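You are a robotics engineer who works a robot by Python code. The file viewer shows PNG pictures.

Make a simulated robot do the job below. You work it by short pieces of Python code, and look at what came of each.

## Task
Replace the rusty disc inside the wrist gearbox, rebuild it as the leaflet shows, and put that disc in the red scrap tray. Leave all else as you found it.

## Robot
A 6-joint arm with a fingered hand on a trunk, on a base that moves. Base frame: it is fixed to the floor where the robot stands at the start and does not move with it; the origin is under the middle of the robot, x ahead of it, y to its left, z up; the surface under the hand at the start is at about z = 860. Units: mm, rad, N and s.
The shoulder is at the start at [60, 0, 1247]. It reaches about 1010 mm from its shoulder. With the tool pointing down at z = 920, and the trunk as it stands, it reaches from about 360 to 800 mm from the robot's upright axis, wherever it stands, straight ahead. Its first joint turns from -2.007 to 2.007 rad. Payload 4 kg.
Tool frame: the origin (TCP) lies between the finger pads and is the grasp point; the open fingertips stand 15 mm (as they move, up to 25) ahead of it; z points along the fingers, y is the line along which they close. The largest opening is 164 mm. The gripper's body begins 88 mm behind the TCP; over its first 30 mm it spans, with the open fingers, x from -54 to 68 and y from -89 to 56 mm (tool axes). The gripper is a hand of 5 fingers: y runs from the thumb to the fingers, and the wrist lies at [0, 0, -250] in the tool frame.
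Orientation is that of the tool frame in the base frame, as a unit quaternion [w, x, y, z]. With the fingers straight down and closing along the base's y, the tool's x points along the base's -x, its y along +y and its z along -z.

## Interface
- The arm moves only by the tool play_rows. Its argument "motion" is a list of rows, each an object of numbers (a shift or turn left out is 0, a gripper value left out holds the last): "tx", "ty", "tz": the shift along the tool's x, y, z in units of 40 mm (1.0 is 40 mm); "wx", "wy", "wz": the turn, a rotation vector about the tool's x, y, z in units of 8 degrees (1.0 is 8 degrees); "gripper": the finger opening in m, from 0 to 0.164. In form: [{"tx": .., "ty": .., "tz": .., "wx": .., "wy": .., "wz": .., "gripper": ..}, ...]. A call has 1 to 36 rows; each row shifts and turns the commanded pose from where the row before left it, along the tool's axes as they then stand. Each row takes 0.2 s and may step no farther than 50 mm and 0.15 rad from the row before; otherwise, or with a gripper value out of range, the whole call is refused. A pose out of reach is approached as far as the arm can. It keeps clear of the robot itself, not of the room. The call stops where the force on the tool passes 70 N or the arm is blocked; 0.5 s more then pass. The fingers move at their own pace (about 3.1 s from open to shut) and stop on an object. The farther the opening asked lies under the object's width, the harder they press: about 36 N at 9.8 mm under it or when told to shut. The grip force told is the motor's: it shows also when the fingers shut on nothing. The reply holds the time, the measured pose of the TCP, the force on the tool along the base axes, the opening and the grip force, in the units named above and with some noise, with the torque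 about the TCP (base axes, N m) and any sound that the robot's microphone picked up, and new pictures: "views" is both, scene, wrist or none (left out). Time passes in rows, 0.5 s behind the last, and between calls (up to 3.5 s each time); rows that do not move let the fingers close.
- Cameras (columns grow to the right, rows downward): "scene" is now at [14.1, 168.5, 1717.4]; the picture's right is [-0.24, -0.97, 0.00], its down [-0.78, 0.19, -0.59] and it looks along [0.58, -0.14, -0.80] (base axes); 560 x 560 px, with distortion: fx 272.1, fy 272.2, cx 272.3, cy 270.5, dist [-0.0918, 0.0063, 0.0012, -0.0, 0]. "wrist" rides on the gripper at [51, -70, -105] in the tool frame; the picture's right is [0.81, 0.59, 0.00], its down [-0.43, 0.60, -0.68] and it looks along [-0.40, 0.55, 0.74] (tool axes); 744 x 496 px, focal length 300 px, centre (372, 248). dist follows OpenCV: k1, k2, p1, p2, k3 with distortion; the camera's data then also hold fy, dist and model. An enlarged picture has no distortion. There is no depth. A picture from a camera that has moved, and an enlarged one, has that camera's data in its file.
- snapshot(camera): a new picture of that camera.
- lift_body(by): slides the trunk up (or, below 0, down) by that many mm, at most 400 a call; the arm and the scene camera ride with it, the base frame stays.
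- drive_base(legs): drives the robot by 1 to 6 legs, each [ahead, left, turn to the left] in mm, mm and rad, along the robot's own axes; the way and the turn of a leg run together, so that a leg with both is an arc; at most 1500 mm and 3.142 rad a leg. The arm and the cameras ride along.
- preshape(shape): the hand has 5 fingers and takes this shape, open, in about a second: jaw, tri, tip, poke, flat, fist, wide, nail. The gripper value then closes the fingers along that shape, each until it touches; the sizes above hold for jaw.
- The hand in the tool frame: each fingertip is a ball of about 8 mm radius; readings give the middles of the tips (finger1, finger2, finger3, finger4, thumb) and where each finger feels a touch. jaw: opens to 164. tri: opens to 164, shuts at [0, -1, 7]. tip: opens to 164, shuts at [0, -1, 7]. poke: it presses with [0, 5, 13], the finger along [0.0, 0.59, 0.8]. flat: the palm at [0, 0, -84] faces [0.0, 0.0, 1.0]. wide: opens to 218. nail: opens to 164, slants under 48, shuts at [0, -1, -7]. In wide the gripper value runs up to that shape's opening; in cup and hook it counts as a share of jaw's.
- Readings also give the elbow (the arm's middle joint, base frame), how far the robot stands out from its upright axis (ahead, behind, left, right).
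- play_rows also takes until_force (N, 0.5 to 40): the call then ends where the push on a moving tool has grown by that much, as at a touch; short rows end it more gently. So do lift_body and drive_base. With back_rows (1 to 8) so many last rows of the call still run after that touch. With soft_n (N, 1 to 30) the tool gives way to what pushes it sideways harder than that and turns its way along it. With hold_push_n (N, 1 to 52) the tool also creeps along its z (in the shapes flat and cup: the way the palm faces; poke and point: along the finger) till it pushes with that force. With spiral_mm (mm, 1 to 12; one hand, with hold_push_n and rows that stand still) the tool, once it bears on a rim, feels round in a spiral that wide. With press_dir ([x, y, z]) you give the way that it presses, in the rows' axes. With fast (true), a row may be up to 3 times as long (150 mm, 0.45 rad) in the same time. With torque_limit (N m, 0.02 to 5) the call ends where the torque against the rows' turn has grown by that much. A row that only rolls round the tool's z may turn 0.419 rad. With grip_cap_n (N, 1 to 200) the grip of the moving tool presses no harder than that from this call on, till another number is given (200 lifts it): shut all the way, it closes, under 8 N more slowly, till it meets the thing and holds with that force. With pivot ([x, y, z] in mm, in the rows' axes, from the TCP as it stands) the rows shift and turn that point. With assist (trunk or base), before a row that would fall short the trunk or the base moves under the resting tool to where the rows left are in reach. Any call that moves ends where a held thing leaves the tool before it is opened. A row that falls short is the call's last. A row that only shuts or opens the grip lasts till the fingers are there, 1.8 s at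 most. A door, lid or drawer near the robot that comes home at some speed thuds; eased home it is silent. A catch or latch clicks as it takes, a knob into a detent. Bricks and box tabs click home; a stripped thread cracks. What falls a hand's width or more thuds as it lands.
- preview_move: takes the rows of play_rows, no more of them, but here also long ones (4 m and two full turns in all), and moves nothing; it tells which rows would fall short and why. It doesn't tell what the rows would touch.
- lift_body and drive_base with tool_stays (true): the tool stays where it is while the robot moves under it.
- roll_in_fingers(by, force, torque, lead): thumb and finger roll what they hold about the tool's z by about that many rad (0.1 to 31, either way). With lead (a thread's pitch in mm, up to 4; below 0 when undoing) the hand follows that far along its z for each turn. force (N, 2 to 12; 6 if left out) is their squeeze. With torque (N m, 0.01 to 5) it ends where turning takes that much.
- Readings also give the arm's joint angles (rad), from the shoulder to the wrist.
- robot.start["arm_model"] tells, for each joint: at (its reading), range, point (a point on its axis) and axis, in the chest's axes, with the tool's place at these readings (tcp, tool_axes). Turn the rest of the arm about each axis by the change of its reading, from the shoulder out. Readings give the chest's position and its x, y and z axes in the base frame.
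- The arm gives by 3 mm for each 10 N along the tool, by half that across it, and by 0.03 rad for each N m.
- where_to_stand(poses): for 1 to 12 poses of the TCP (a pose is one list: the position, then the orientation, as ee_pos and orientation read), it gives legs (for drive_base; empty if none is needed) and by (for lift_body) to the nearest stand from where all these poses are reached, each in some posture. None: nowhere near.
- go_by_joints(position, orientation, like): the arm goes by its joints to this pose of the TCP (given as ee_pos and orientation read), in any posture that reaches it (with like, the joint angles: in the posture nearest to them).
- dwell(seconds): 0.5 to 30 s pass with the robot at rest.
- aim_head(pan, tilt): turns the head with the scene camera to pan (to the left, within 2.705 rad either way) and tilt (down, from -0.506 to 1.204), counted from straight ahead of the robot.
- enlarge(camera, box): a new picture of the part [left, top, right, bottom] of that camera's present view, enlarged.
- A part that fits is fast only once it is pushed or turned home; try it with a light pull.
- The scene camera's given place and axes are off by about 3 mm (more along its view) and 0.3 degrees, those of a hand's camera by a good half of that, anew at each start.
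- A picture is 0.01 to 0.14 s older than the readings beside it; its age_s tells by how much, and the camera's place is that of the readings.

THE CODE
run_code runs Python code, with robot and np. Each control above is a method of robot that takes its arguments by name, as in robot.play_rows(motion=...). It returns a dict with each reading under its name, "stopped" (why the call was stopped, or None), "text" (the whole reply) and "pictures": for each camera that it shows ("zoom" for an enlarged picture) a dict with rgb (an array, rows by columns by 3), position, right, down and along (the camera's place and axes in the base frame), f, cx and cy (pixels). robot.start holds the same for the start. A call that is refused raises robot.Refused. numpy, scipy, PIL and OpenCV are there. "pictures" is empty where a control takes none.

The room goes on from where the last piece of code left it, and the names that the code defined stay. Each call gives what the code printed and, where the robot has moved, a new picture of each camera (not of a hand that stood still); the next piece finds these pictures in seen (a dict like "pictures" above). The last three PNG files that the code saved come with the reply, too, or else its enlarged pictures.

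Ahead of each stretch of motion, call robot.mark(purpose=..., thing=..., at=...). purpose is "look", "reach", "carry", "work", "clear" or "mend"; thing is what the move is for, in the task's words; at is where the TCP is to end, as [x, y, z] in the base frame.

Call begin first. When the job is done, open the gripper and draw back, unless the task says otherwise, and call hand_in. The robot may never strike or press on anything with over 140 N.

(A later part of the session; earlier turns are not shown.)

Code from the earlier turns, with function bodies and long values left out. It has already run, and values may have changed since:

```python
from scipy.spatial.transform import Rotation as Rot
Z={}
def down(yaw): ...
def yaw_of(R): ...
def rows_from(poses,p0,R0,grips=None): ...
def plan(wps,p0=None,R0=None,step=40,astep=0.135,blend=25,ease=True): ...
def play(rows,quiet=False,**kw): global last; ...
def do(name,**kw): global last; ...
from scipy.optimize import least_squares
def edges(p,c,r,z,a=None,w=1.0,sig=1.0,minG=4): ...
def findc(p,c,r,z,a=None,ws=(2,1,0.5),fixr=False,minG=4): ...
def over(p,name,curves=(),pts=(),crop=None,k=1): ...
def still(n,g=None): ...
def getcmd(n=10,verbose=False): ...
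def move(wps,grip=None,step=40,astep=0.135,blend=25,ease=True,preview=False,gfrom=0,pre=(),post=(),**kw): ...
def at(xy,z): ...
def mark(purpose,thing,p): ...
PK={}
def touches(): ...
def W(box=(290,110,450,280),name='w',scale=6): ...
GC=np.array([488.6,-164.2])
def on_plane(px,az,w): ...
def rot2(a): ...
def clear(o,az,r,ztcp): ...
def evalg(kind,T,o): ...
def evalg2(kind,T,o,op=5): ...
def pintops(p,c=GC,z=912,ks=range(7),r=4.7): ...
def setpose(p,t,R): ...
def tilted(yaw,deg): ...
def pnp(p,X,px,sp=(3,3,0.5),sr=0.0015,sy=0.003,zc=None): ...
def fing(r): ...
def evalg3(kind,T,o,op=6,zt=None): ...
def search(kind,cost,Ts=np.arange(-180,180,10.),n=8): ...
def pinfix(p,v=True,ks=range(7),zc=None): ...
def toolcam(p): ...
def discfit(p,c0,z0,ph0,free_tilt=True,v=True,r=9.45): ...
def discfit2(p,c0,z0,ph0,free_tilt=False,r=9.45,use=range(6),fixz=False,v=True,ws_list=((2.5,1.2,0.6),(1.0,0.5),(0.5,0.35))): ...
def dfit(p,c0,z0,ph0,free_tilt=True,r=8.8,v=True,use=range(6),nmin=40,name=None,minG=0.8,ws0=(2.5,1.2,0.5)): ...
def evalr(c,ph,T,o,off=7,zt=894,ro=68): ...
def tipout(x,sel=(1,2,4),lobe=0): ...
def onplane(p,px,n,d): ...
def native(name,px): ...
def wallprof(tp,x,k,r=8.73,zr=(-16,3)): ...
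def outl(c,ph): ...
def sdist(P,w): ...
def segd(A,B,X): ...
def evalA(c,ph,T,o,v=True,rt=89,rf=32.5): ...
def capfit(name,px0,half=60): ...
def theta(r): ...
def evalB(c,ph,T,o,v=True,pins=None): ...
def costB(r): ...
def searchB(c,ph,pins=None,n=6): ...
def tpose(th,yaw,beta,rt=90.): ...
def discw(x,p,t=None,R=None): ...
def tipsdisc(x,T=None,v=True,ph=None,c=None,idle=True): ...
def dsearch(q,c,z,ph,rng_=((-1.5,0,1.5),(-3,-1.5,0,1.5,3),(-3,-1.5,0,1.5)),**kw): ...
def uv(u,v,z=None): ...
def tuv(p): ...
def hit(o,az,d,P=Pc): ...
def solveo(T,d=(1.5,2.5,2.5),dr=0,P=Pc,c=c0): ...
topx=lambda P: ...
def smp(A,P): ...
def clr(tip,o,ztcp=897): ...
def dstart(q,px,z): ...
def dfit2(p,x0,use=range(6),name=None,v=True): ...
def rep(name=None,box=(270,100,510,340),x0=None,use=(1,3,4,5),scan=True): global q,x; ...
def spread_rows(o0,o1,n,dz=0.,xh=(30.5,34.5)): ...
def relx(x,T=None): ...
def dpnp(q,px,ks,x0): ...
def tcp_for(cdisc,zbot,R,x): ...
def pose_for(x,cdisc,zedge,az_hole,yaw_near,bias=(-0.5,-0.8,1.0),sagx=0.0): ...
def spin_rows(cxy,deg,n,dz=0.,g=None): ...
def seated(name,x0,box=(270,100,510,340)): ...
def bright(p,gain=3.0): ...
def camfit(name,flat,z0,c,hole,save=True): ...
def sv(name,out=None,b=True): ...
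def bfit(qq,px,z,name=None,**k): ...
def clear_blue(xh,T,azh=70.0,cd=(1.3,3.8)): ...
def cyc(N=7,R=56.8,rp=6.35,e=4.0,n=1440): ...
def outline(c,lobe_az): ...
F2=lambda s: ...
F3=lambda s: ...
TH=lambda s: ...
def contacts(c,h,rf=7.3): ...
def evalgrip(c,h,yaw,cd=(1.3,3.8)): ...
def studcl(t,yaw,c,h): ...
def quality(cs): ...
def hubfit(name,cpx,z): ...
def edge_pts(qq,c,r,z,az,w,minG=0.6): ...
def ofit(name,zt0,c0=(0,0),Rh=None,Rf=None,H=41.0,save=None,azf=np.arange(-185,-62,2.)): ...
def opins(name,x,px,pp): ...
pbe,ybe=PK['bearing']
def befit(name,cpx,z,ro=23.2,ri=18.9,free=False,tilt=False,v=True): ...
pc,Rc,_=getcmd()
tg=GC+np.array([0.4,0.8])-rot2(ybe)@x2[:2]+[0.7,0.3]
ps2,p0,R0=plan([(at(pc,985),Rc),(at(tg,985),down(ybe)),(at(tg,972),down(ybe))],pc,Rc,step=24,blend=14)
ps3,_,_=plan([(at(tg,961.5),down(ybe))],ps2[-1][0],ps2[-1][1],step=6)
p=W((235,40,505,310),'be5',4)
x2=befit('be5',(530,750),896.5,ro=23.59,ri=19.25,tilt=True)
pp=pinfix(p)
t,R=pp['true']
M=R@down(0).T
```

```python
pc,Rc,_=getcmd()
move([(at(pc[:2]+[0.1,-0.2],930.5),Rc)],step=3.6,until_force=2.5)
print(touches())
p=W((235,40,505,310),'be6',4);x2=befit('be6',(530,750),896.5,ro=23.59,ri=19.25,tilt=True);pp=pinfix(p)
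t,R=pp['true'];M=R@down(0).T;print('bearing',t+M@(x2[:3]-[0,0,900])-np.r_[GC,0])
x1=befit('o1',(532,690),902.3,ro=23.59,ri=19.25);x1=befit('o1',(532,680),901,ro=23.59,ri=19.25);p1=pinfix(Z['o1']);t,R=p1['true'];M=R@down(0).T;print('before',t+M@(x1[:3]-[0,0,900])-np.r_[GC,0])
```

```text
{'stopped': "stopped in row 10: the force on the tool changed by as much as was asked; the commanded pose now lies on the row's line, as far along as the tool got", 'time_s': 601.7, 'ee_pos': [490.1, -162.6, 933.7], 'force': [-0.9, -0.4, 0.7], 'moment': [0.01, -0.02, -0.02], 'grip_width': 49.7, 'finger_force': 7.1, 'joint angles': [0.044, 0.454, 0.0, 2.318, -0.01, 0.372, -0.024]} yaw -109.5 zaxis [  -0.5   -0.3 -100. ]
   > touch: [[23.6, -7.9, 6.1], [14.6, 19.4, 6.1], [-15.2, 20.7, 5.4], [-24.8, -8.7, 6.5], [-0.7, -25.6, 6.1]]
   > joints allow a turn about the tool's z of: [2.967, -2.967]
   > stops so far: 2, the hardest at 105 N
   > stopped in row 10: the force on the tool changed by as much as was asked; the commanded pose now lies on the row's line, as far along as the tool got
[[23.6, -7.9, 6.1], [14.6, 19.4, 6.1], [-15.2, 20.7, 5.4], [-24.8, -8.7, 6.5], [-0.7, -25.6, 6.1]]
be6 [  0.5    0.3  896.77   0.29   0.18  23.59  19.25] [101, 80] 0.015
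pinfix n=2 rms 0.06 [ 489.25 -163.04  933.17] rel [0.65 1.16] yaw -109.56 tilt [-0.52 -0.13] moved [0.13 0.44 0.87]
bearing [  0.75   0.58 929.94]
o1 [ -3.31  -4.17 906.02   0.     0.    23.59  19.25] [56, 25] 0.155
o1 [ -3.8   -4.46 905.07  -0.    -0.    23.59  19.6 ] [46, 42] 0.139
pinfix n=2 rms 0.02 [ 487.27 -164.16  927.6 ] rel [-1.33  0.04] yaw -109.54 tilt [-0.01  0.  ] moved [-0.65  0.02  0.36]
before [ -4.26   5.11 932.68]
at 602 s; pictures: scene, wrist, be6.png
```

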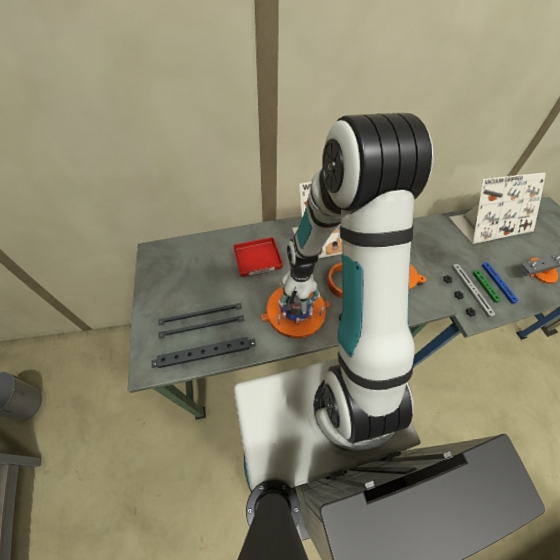

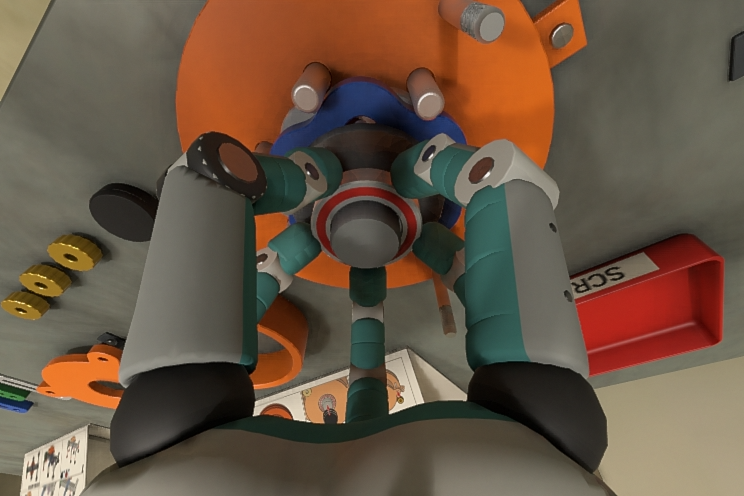

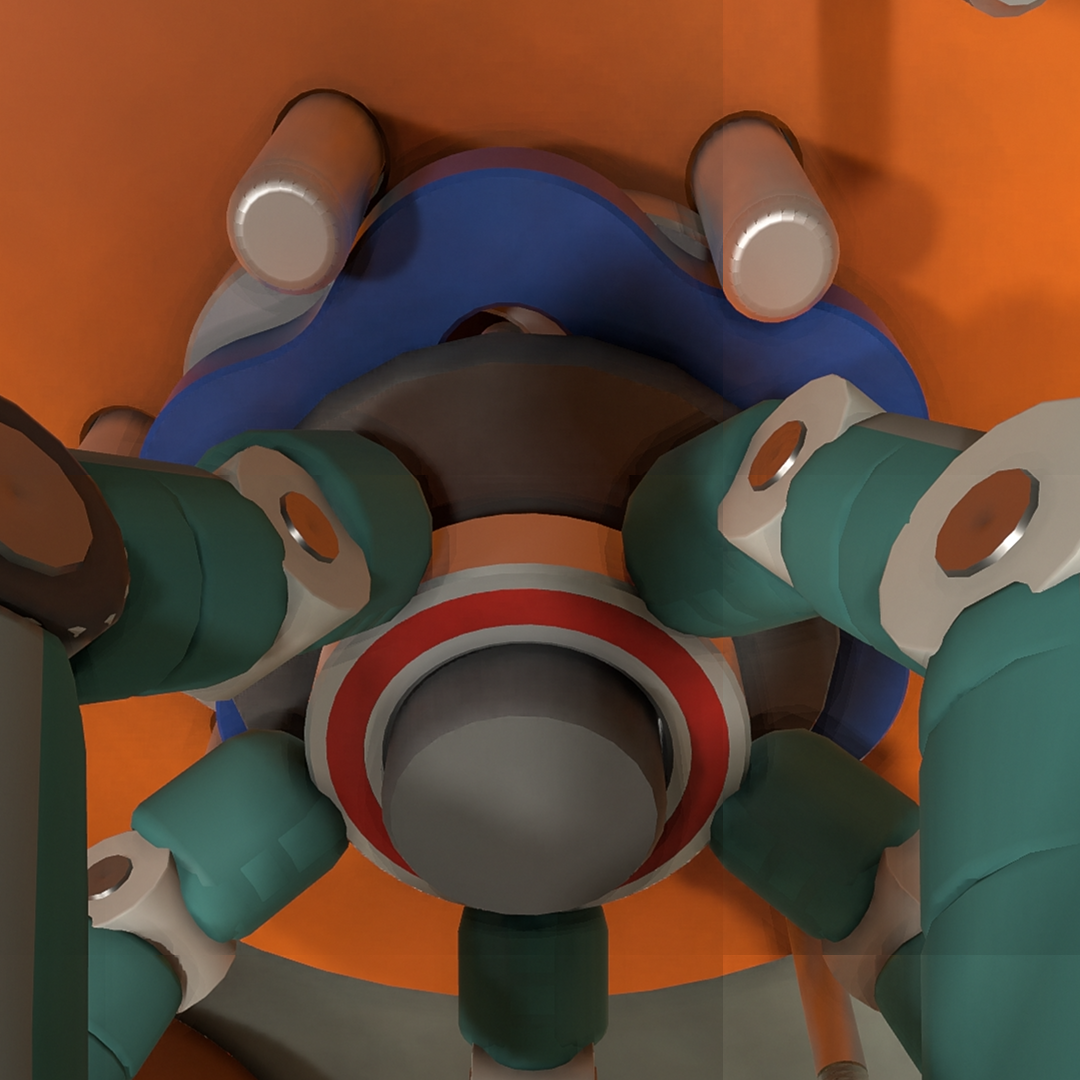

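```python
pc,Rc,_=getcmd()
mark('clear','bearing',at(pc,985))
play([{'gripper':0.066},{}])
move([(at(pc,985),Rc)],step=28)
p=W((235,0,505,270),'be7',4);pp=pinfix(p)
x2=befit('be7',(530,600),900+929.7-985,ro=23.59,ri=19.25,tilt=True) if False else None
do('preshape',shape='tri')
pr,yr=PK['ring']
mark('reach','orange ring',pr)
move([(at(pr,985),down(yr)),(at(pr,930),down(yr))],step=35,blend=25)
p=W((120,0,620,400),'ri1',3)
for n in ['r0','r1','r2','r3']: print(n,Z[n]['true'][0],Z[n]['true'][0][:2]-GC,yaw_of(Z[n]['true'][1]),Z[n]['rgb'].shape)
sv('r1',b=False)
```

```text
{'stopped': None, 'time_s': 603.2, 'ee_pos': [490.0, -162.5, 933.6], 'force': [0.5, 0.0, 0.1], 'moment': [0.02, 0.02, 0.02], 'grip_width': 66.6, 'finger_force': 0.0, 'joint angles': [0.044, 0.454, 0.0, 2.318, -0.01, 0.372, -0.024]} yaw -109.5 zaxis [  -0.7   -0.5 -100. ]
   > mean force: [0.04, -0.28, 0.29]
   > joints allow a turn about the tool's z of: [2.967, -2.967]
   > stops so far: 2, the hardest at 105 N
{'stopped': None, 'time_s': 604.3, 'ee_pos': [489.4, -162.0, 986.7], 'force': [0.3, -0.4, 1.1], 'moment': [-0.03, -0.01, 0.03], 'grip_width': 66.7, 'finger_force': 0.0, 'joint angles': [0.042, 0.3, 0.0, 2.337, -0.007, 0.506, -0.026]} yaw -109.5 zaxis [  -0.5   -0.3 -100. ]
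   > joints allow a turn about the tool's z of: [2.967, -2.967]
   > stops so far: 2, the hardest at 105 N
pinfix n=5 rms 0.13 [ 488.87 -161.84  986.88] rel [0.27 2.36] yaw -109.37 tilt [-0.4  -0.27] moved [ 0.13 -0.1   0.99]
{'stopped': None, 'time_s': 605.2, 'ee_pos': [489.4, -162.2, 986.9], 'force': [0.1, 0.6, 0.6], 'moment': [0.0, -0.04, 0.03], 'grip_width': 153.8, 'finger_force': 0.0, 'joint angles': [0.042, 0.3, 0.0, 2.337, -0.007, 0.508, -0.026]} yaw -109.5 zaxis [  -0.7   -0.5 -100. ]
   > stops so far: 2, the hardest at 105 N
{'stopped': None, 'time_s': 608.1, 'ee_pos': [482.1, -393.4, 930.8], 'force': [-0.9, 0.3, -0.6], 'moment': [-0.03, 0.0, -0.02], 'grip_width': 162.1, 'finger_force': 0.1, 'joint angles': [0.496, 0.66, 0.0, 1.915, 0.0, 0.567, -0.487]} yaw -109.5 zaxis [   0.    0. -100.]
   > joints allow a turn about the tool's z of: [3.491, -2.443]
   > stops so far: 2, the hardest at 105 N
r0 [ 489.45 -162.51  978.27] [0.85 1.69] -109.61411314889202 (1200, 1360, 3)
r1 [ 481.86 -162.04  937.21] [-6.74  2.16] 55.35913207964464 (1160, 1240, 3)
r2 [ 480.97 -162.54  897.55] [-7.63  1.66] 55.24795687785182 (1160, 1240, 3)
r3 [ 481.2  -160.69  897.55] [-7.4   3.51] 55.401217815656224 (1160, 1240, 3)
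at 608 s; pictures: scene, wrist, be7.png, ri1.png, r1_v.png
```

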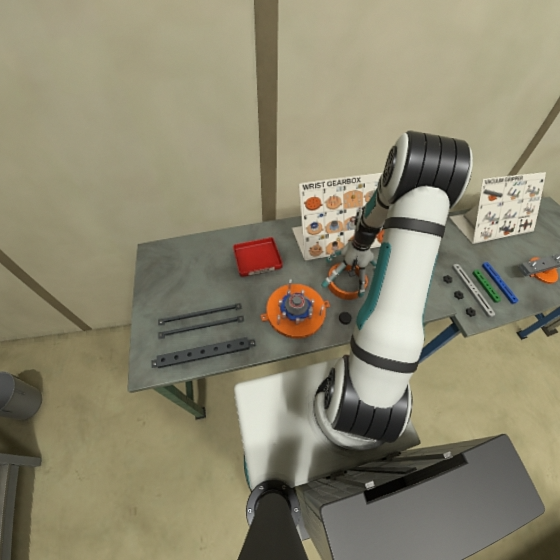

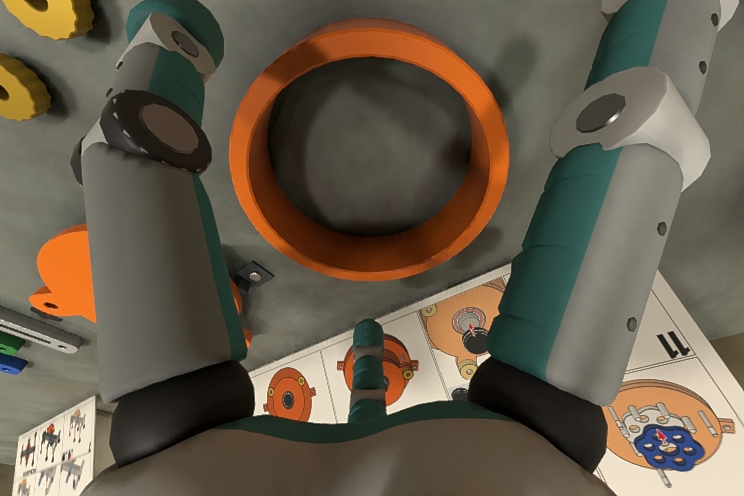

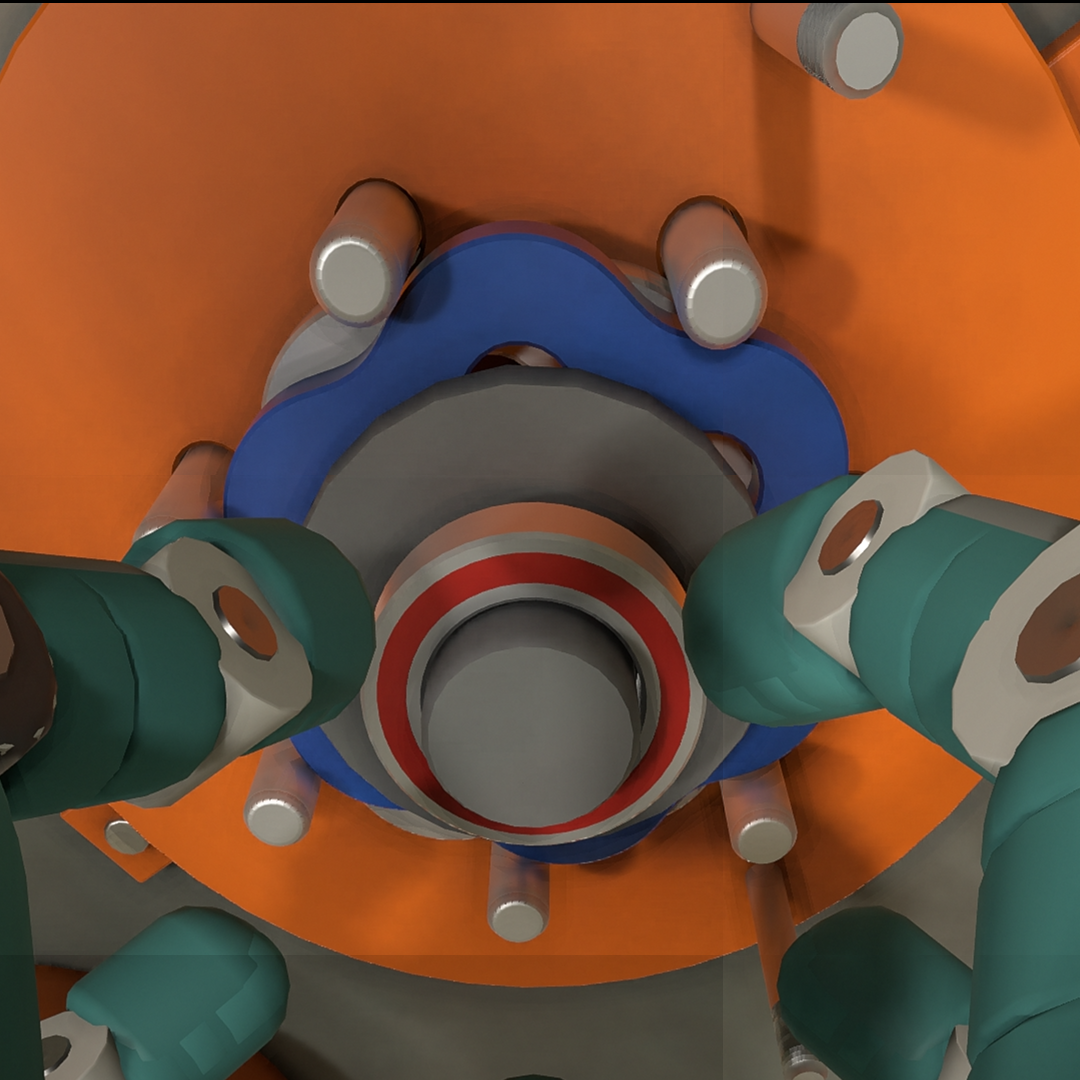

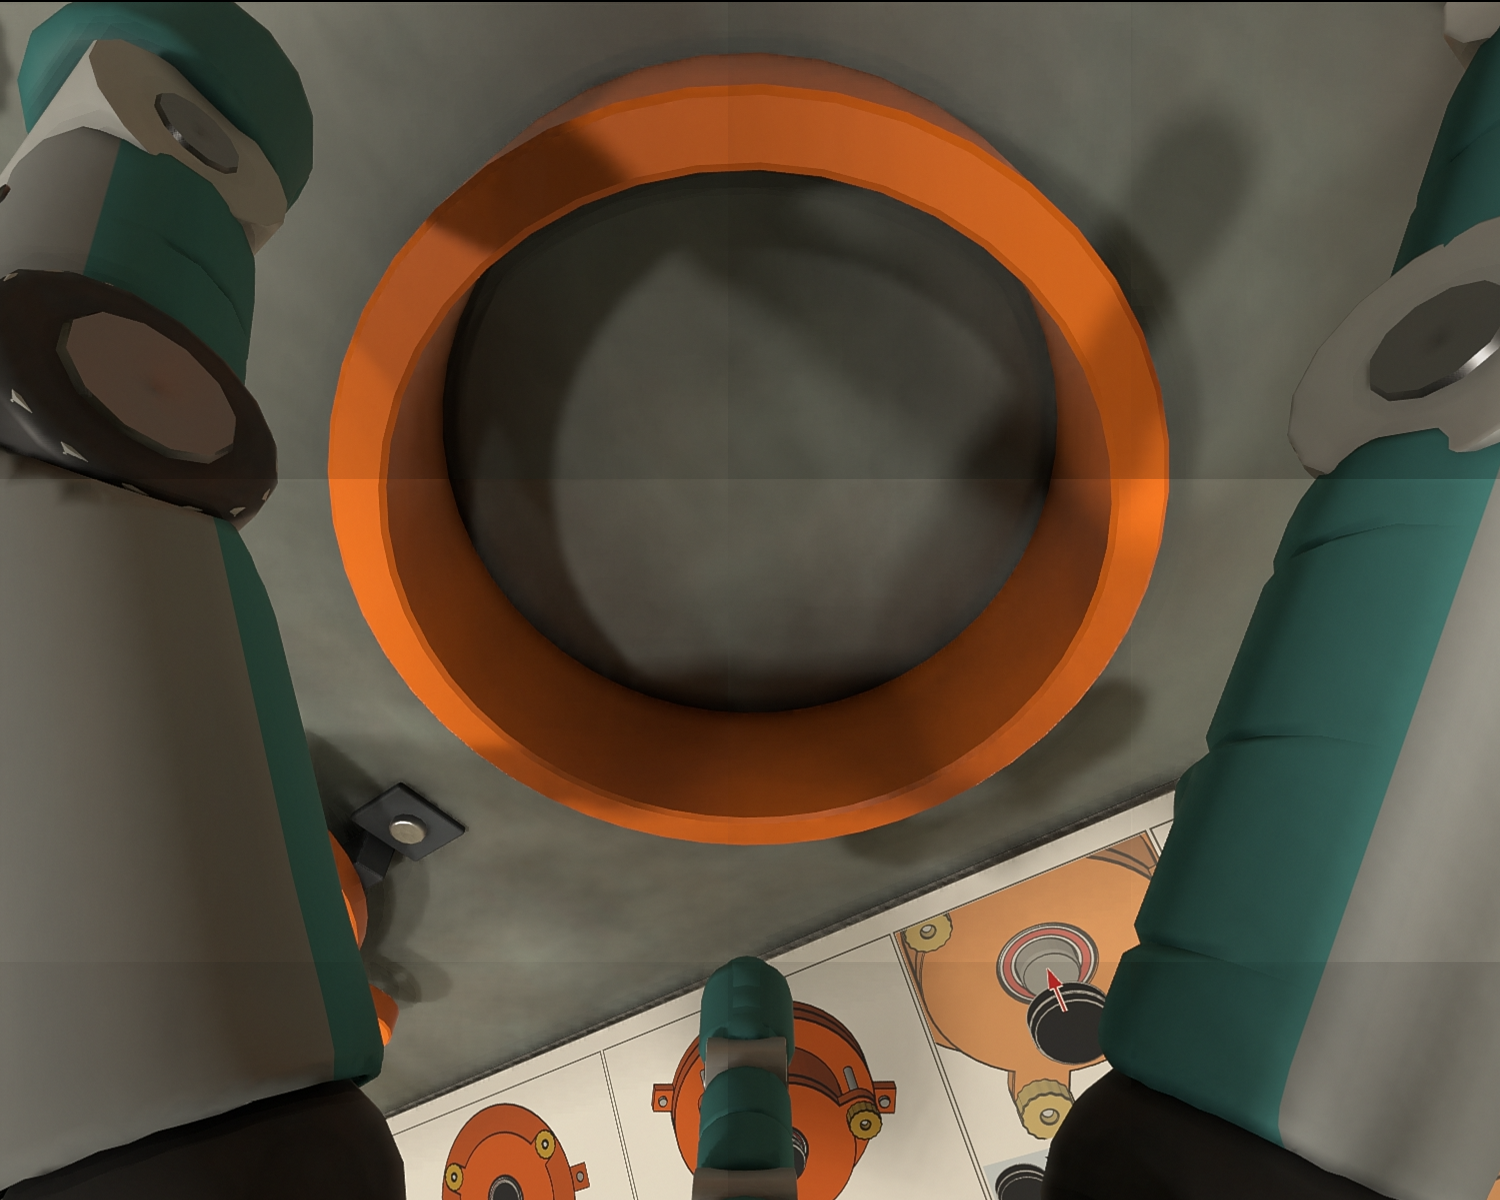

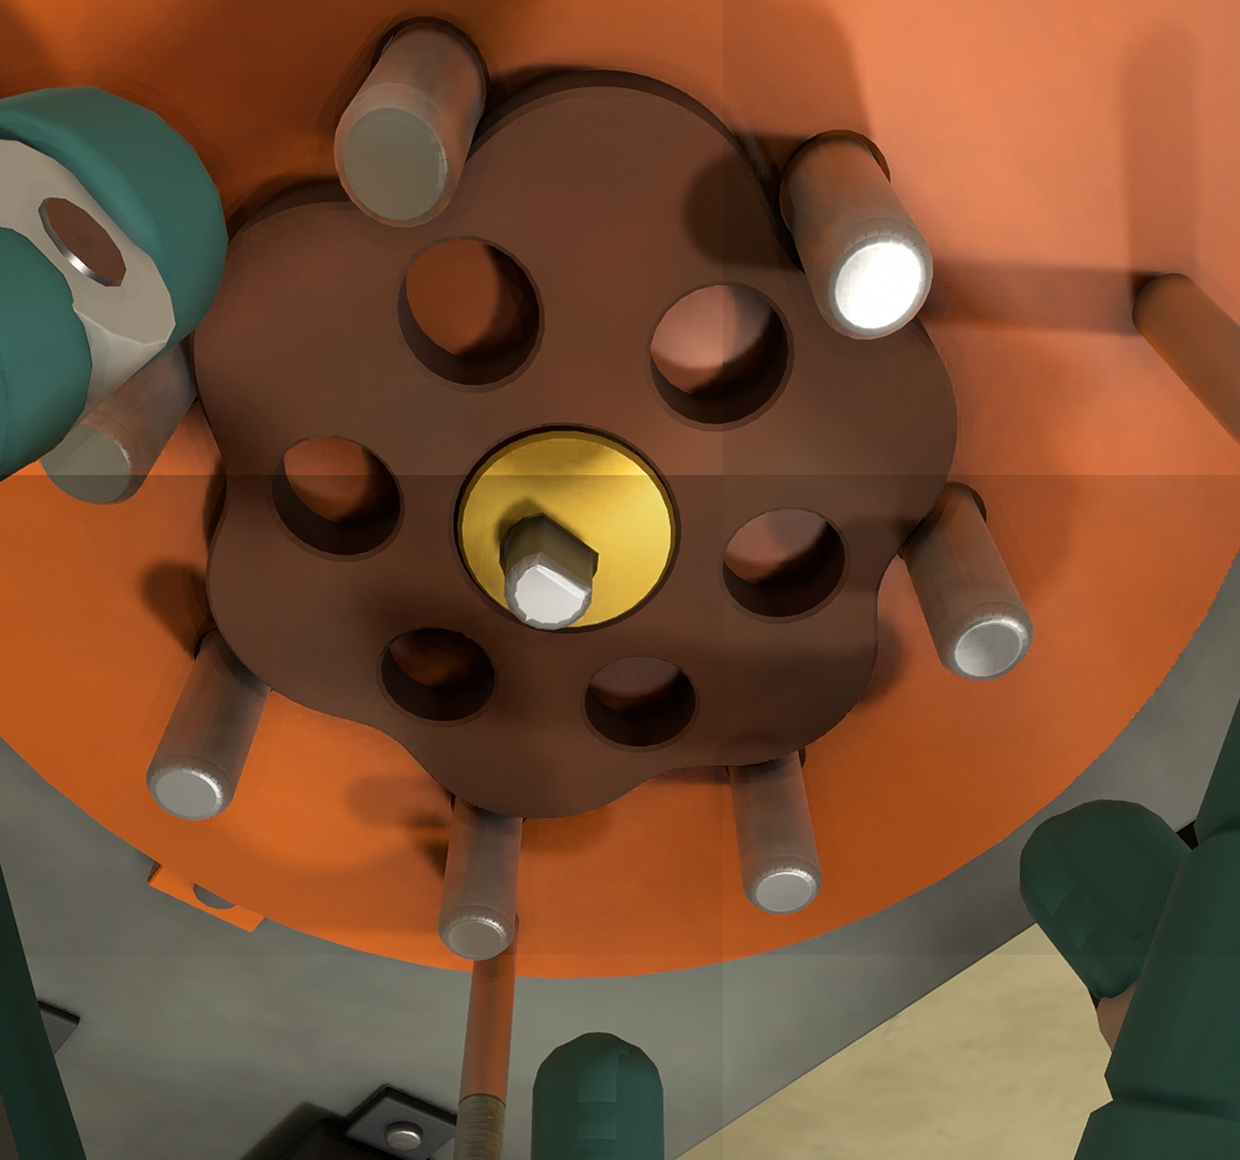

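```python
def rifit(name,x0,rs=None,v=True,save=None,tilt=True,ws=(1.5,0.7,0.45),q=None):
    """ring: inner top edge on the near side (silhouette of the bore), outer silhouette on the far side, inner bottom edge on the far side"""
    qq=toolcam(Z[name]) if q is None else q
    im=qq['rgb'].astype(float)
    x=np.array(x0,float)
    parts=[(63.5,-0.9,np.arange(-185,-65,2.)),(72.0,0,np.arange(-200,-50,2.)),(64.5,0,np.arange(0,360,2.)),(63.5,-37.0,np.arange(-10,120,2.)),(73.,-37.,np.arange(-150,-100,2.))]
    return parts
qq=toolcam(Z['ri1']);zt=900+898-930.5
for nm,r_,dz,az in [('in sil',63.5,-1,np.arange(-175,-75,2.)),('out top',72,0,np.arange(0,360,2.)),('in top',64.5,0,np.arange(0,360,2.)),('in bot',63.5,-37,np.arange(-10,120,2.))]:
    xx,uvv,qo=findc(qq,[0,0],r_,zt+dz,a=az,ws=(2.0,1.0,0.5),minG=0.6);print(nm,xx,qo)
    over(qq,'t_'+nm.replace(' ',''),pts=[uvv],crop=(300,30,1200,880))
```

```text
in sil [-1.6  -0.48 63.02] (50, 50, 0.042)
out top [-1.79 -0.88 71.92] (180, 180, 0.091)
in top [-0.94 -0.28 63.75] (140, 154, 0.146)
in bot [-1.45 -0.71 62.8 ] (65, 65, 0.052)
at 608 s; pictures: t_outtop.png, t_intop.png, t_inbot.png
```

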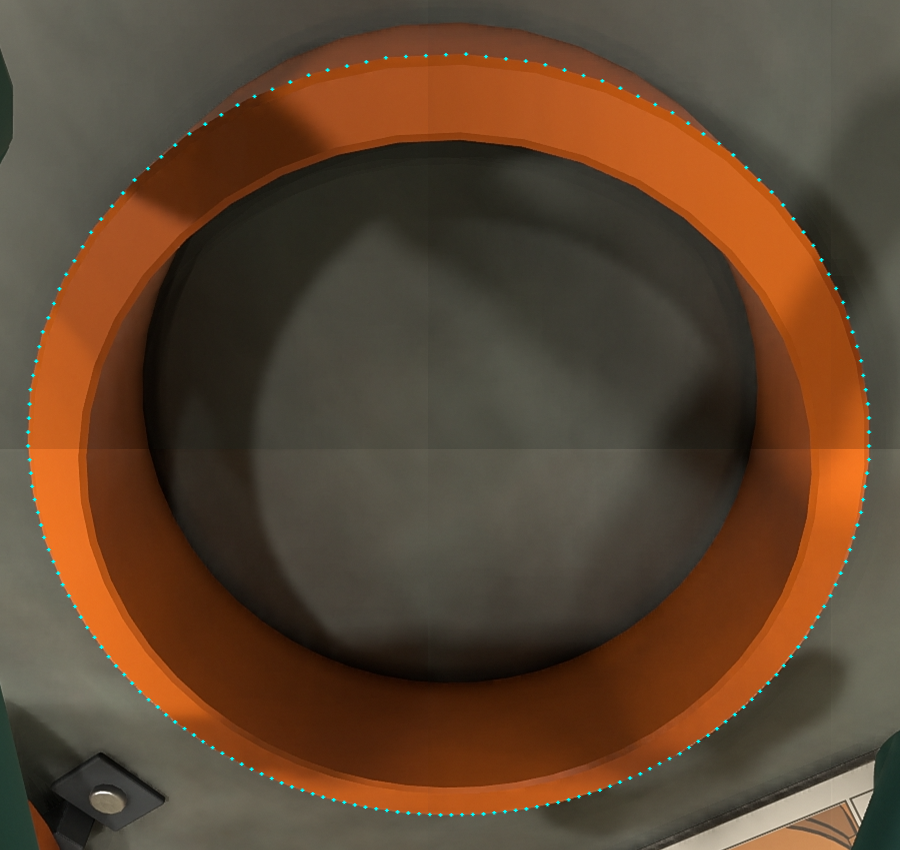

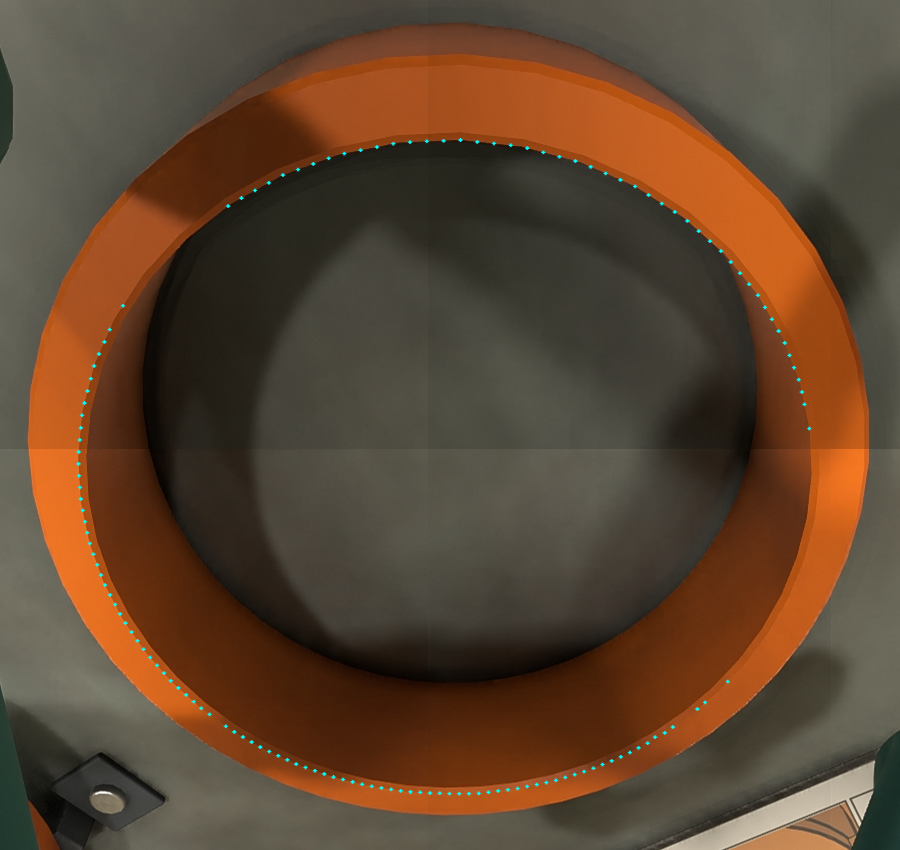

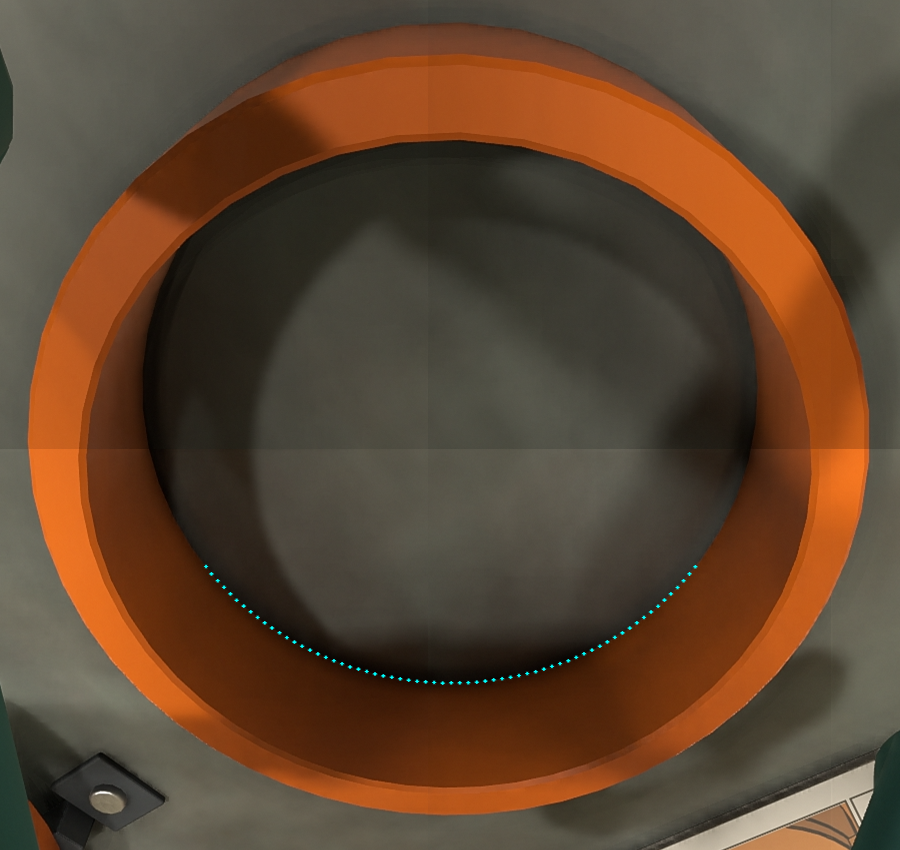

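```python
pc,Rc,_=getcmd()
tg=pc[:2]+np.array([-0.5,1.3])
move([(at(tg,892),down(yr))],step=12,until_force=5)
play([{'gripper':0.0}]+still(3),grip_cap_n=13)
print(touches())
def rfit(name,x0,v=True,save=None,ws=(1.5,0.7,0.45),skip=None):
    qq=toolcam(Z[name]);x=np.array(x0,float)
    parts=[(63.0,-1.0,np.arange(-175,-75,2.)),(72.2,-0.5,np.arange(-10,120,2.)),(62.8,-37.0,np.arange(-10,120,2.))]
    parts=[(63.0,-1.0,np.arange(-175,-75,2.)),(71.92,0,np.arange(0,360,2.)),(62.8,-37.0,np.arange(-10,120,2.))]
    def ring(x,dz):
        Rr=Rot.from_rotvec([x[3]/100,x[4]/100,0]).as_matrix();return x[:3]+Rr[:,2]*dz,Rr[:,2]
    for w in ws:
        E=[]
        for r_,dz,az in parts:
            c,n=ring(x,dz);E.append(edges(qq,c[:2],r_,c[2],az,w,minG=0.6))
        def f(y):
            out=[]
            for e,(r_,dz,az) in zip(E,parts):
                if len(e)==0: continue
                c,n=ring(y,dz);d=qq['along']+((e[:,0]-qq['cx'])/qq['f'])[:,None]*qq['right']+((e[:,1]-qq['cy'])/qq['f'])[:,None]*qq['down']
                P=qq['position']+d*(((c-qq['position'])@n)/(d@n))[:,None];out.append(np.linalg.norm(P-c,axis=1)-r_)
            return np.r_[np.concatenate(out),y[3:5]*0.05]
        s=least_squares(f,x,loss='cauchy',f_scale=0.15);x=s.x
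    if v: print(name,x,[len(e) for e in E],'%.3f'%np.median(np.abs(s.fun)))
    if save: over(qq,save,pts=E)
    return x
rfit('ri1',[-1.5,-0.6,867.5,0,0])
p=W((120,0,620,400),'ri2',3);xr=rfit('ri2',[0,0,906,0,0],save='ri2o',ws=(2.5,1.5,0.7,0.45))
```

```text
{'stopped': None, 'time_s': 610.0, 'ee_pos': [479.1, -392.7, 891.3], 'force': [-0.5, 0.2, 0.0], 'moment': [-0.02, -0.01, -0.03], 'grip_width': 162.1, 'finger_force': 0.1, 'joint angles': [0.499, 0.745, 0.0, 1.899, 0.0, 0.496, -0.49]} yaw -109.5 zaxis [   0.    0. -100.]
   > joints allow a turn about the tool's z of: [3.491, -2.443]
   > stops so far: 2, the hardest at 105 N
{'stopped': None, 'time_s': 612.5, 'ee_pos': [479.2, -392.6, 891.7], 'force': [1.6, -0.5, -0.4], 'moment': [0.01, 0.05, 0.1], 'grip_width': 139.3, 'finger_force': 12.3, 'joint angles': [0.497, 0.745, 0.0, 1.897, -0.002, 0.499, -0.489]} yaw -109.5 zaxis [  -0.3    0.  -100. ]
   > mean force: [0.16, -0.18, 0.06]
   > touch: [-, [42.9, 59.3, 6.7], [-42.0, 57.7, 7.1], -, [0.9, -71.3, 6.0]]
   > joints allow a turn about the tool's z of: [3.491, -2.443]
   > stops so far: 2, the hardest at 105 N
[None, [42.9, 59.3, 6.7], [-42.0, 57.7, 7.1], None, [0.9, -71.3, 6.0]]
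ri1 [ -1.83  -0.79 867.3    0.19  -0.49] [47, 180, 63] 0.080
ri2 [ -1.14   1.17 906.23   0.08  -0.25] [50, 119, 65] 0.077
at 612 s; pictures: scene, wrist, ri2.png, ri2o.png
```

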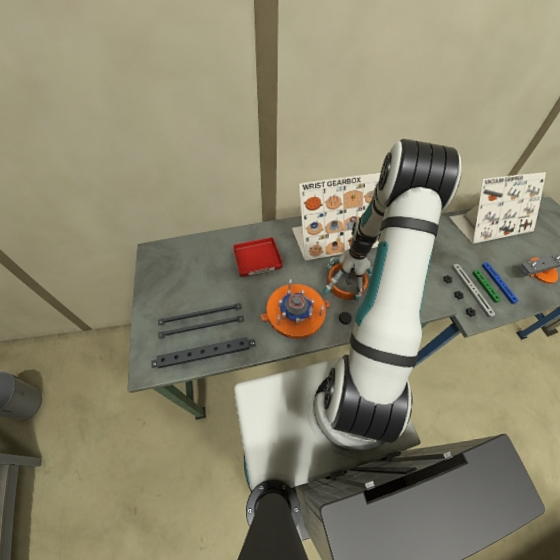

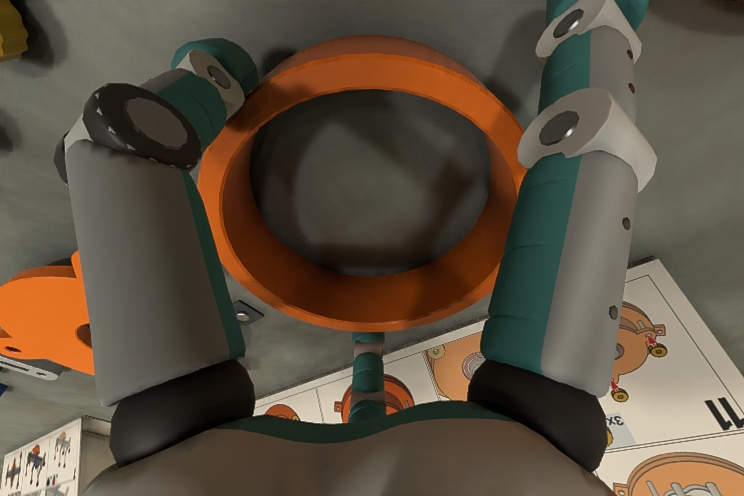

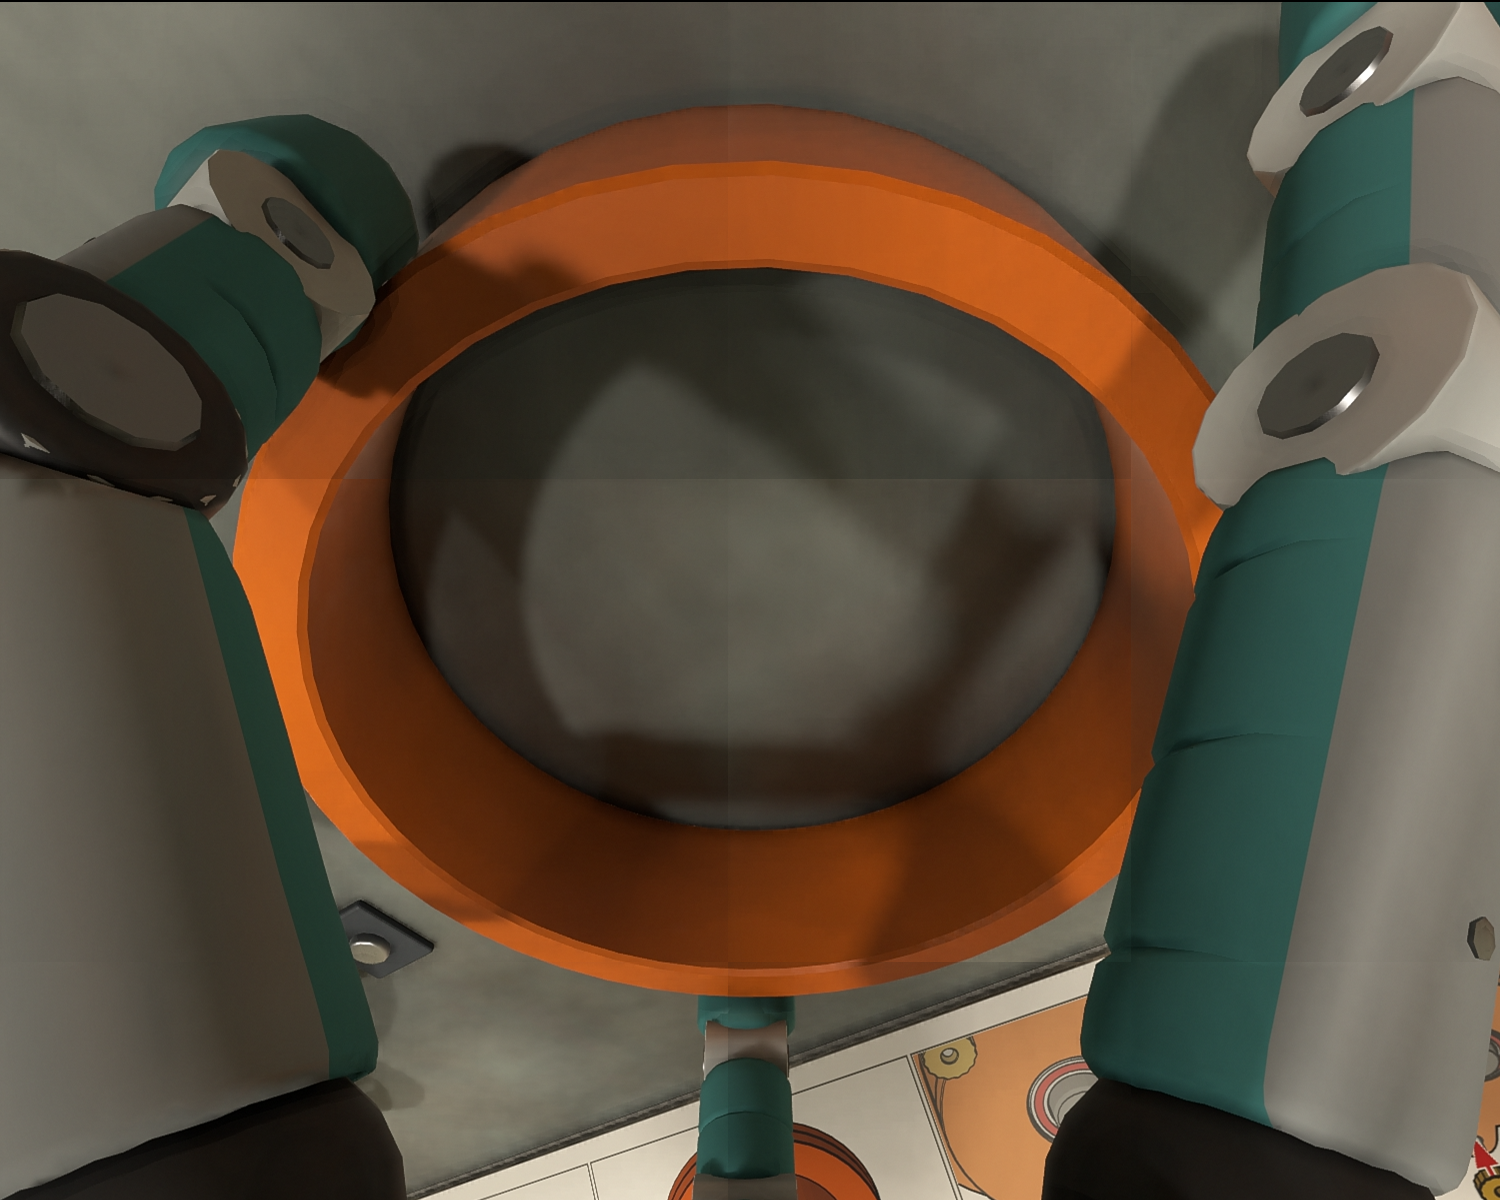

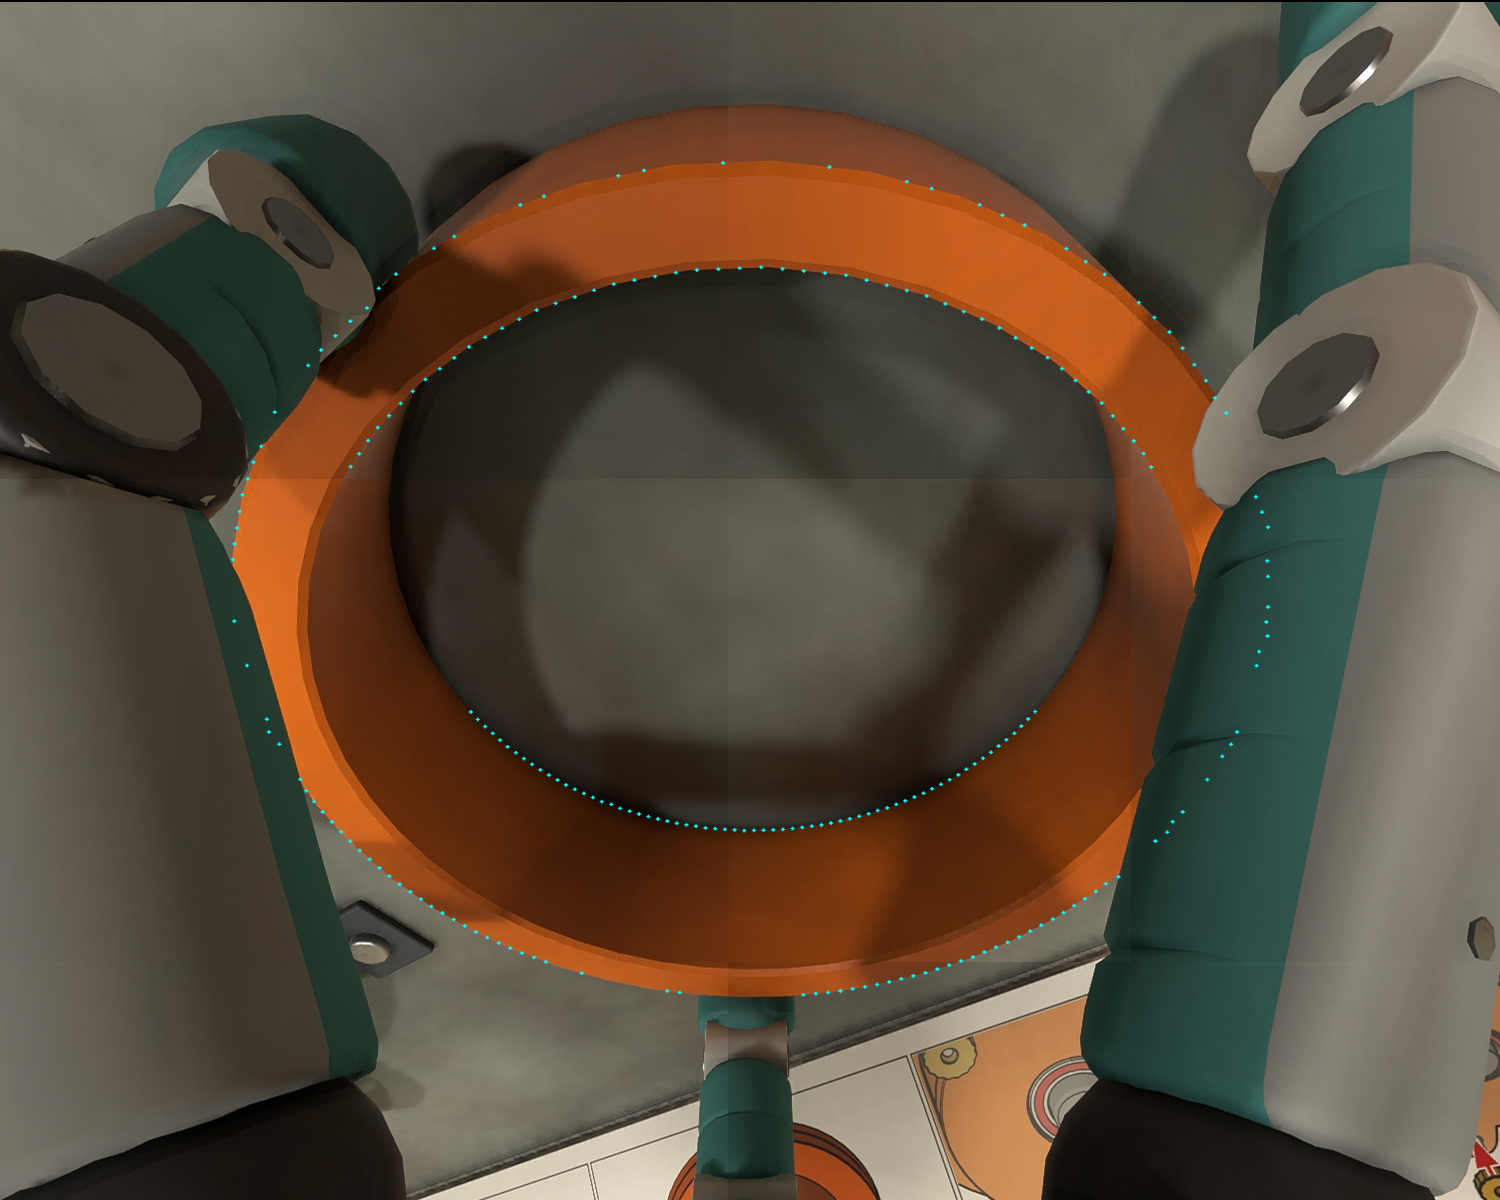

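```python
pc,Rc,_=getcmd()
tg=GC-rot2(yr)@xr[:2]+[0.5,-0.6]
mark('carry','orange ring',at(tg,913))
ps1,p0,R0=plan([(at(pc,902),Rc)],pc,Rc,step=5,ease=False)
ps2,_,_=plan([(at(pc,1005),Rc),(at(tg,1005),down(yr)),(at(tg,968),down(yr))],ps1[-1][0],ps1[-1][1],step=26,blend=20)
ps3,_,_=plan([(at(tg,951),down(yr))],ps2[-1][0],ps2[-1][1],step=8)
play(rows_from(ps1+ps2+ps3,p0,R0)+still(2))
print(touches())
p=W((120,0,620,400),'ri3',3);xr=rfit('ri3',xr,ws=(2.5,1.5,0.7,0.45));pp=pinfix(p)
def ringw(x,pp):
    t,R=pp['true'];M=R@down(0).T;n=Rot.from_rotvec([x[3]/100,x[4]/100,0]).as_matrix()[:,2]
    top=t+M@(x[:3]-[0,0,900]);bot=top-M@n*37.5;print('ring top',top-np.r_[GC,0],'bottom',bot-np.r_[GC,0]);return top,bot
ringw(xr,pp)
```

```text
{'stopped': None, 'time_s': 618.0, 'ee_pos': [487.6, -164.3, 950.4], 'force': [-0.9, -0.4, -4.7], 'moment': [0.01, 0.01, 0.0], 'grip_width': 142.8, 'finger_force': 13.1, 'joint angles': [0.054, 0.396, 0.0, 2.335, -0.002, 0.41, -0.044]} yaw -109.5 zaxis [  -0.2   -0.1 -100. ]
   > mean force: [-0.07, 0.04, -3.63]
   > touch: [-, [43.3, 59.1, 7.3], [-41.5, 58.2, 6.9], -, [0.9, -70.9, 6.9]]
   > joints allow a turn about the tool's z of: [2.967, -2.967]
   > stops so far: 2, the hardest at 105 N
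[None, [43.3, 59.1, 7.3], [-41.5, 58.2, 6.9], None, [0.9, -70.9, 6.9]]
ri3 [ -1.18   0.9  905.81  -0.04  -0.28] [50, 137, 65] 0.095
pinfix n=5 rms 0.13 [ 487.06 -164.77  951.23] rel [-1.54 -0.57] yaw -109.44 tilt [-0.13 -0.08] moved [ 0.34 -0.17  0.12]
ring top [ -0.29   0.25 957.04] bottom [ -0.39   0.13 919.54]
at 618 s; pictures: scene, wrist, ri3.png
```

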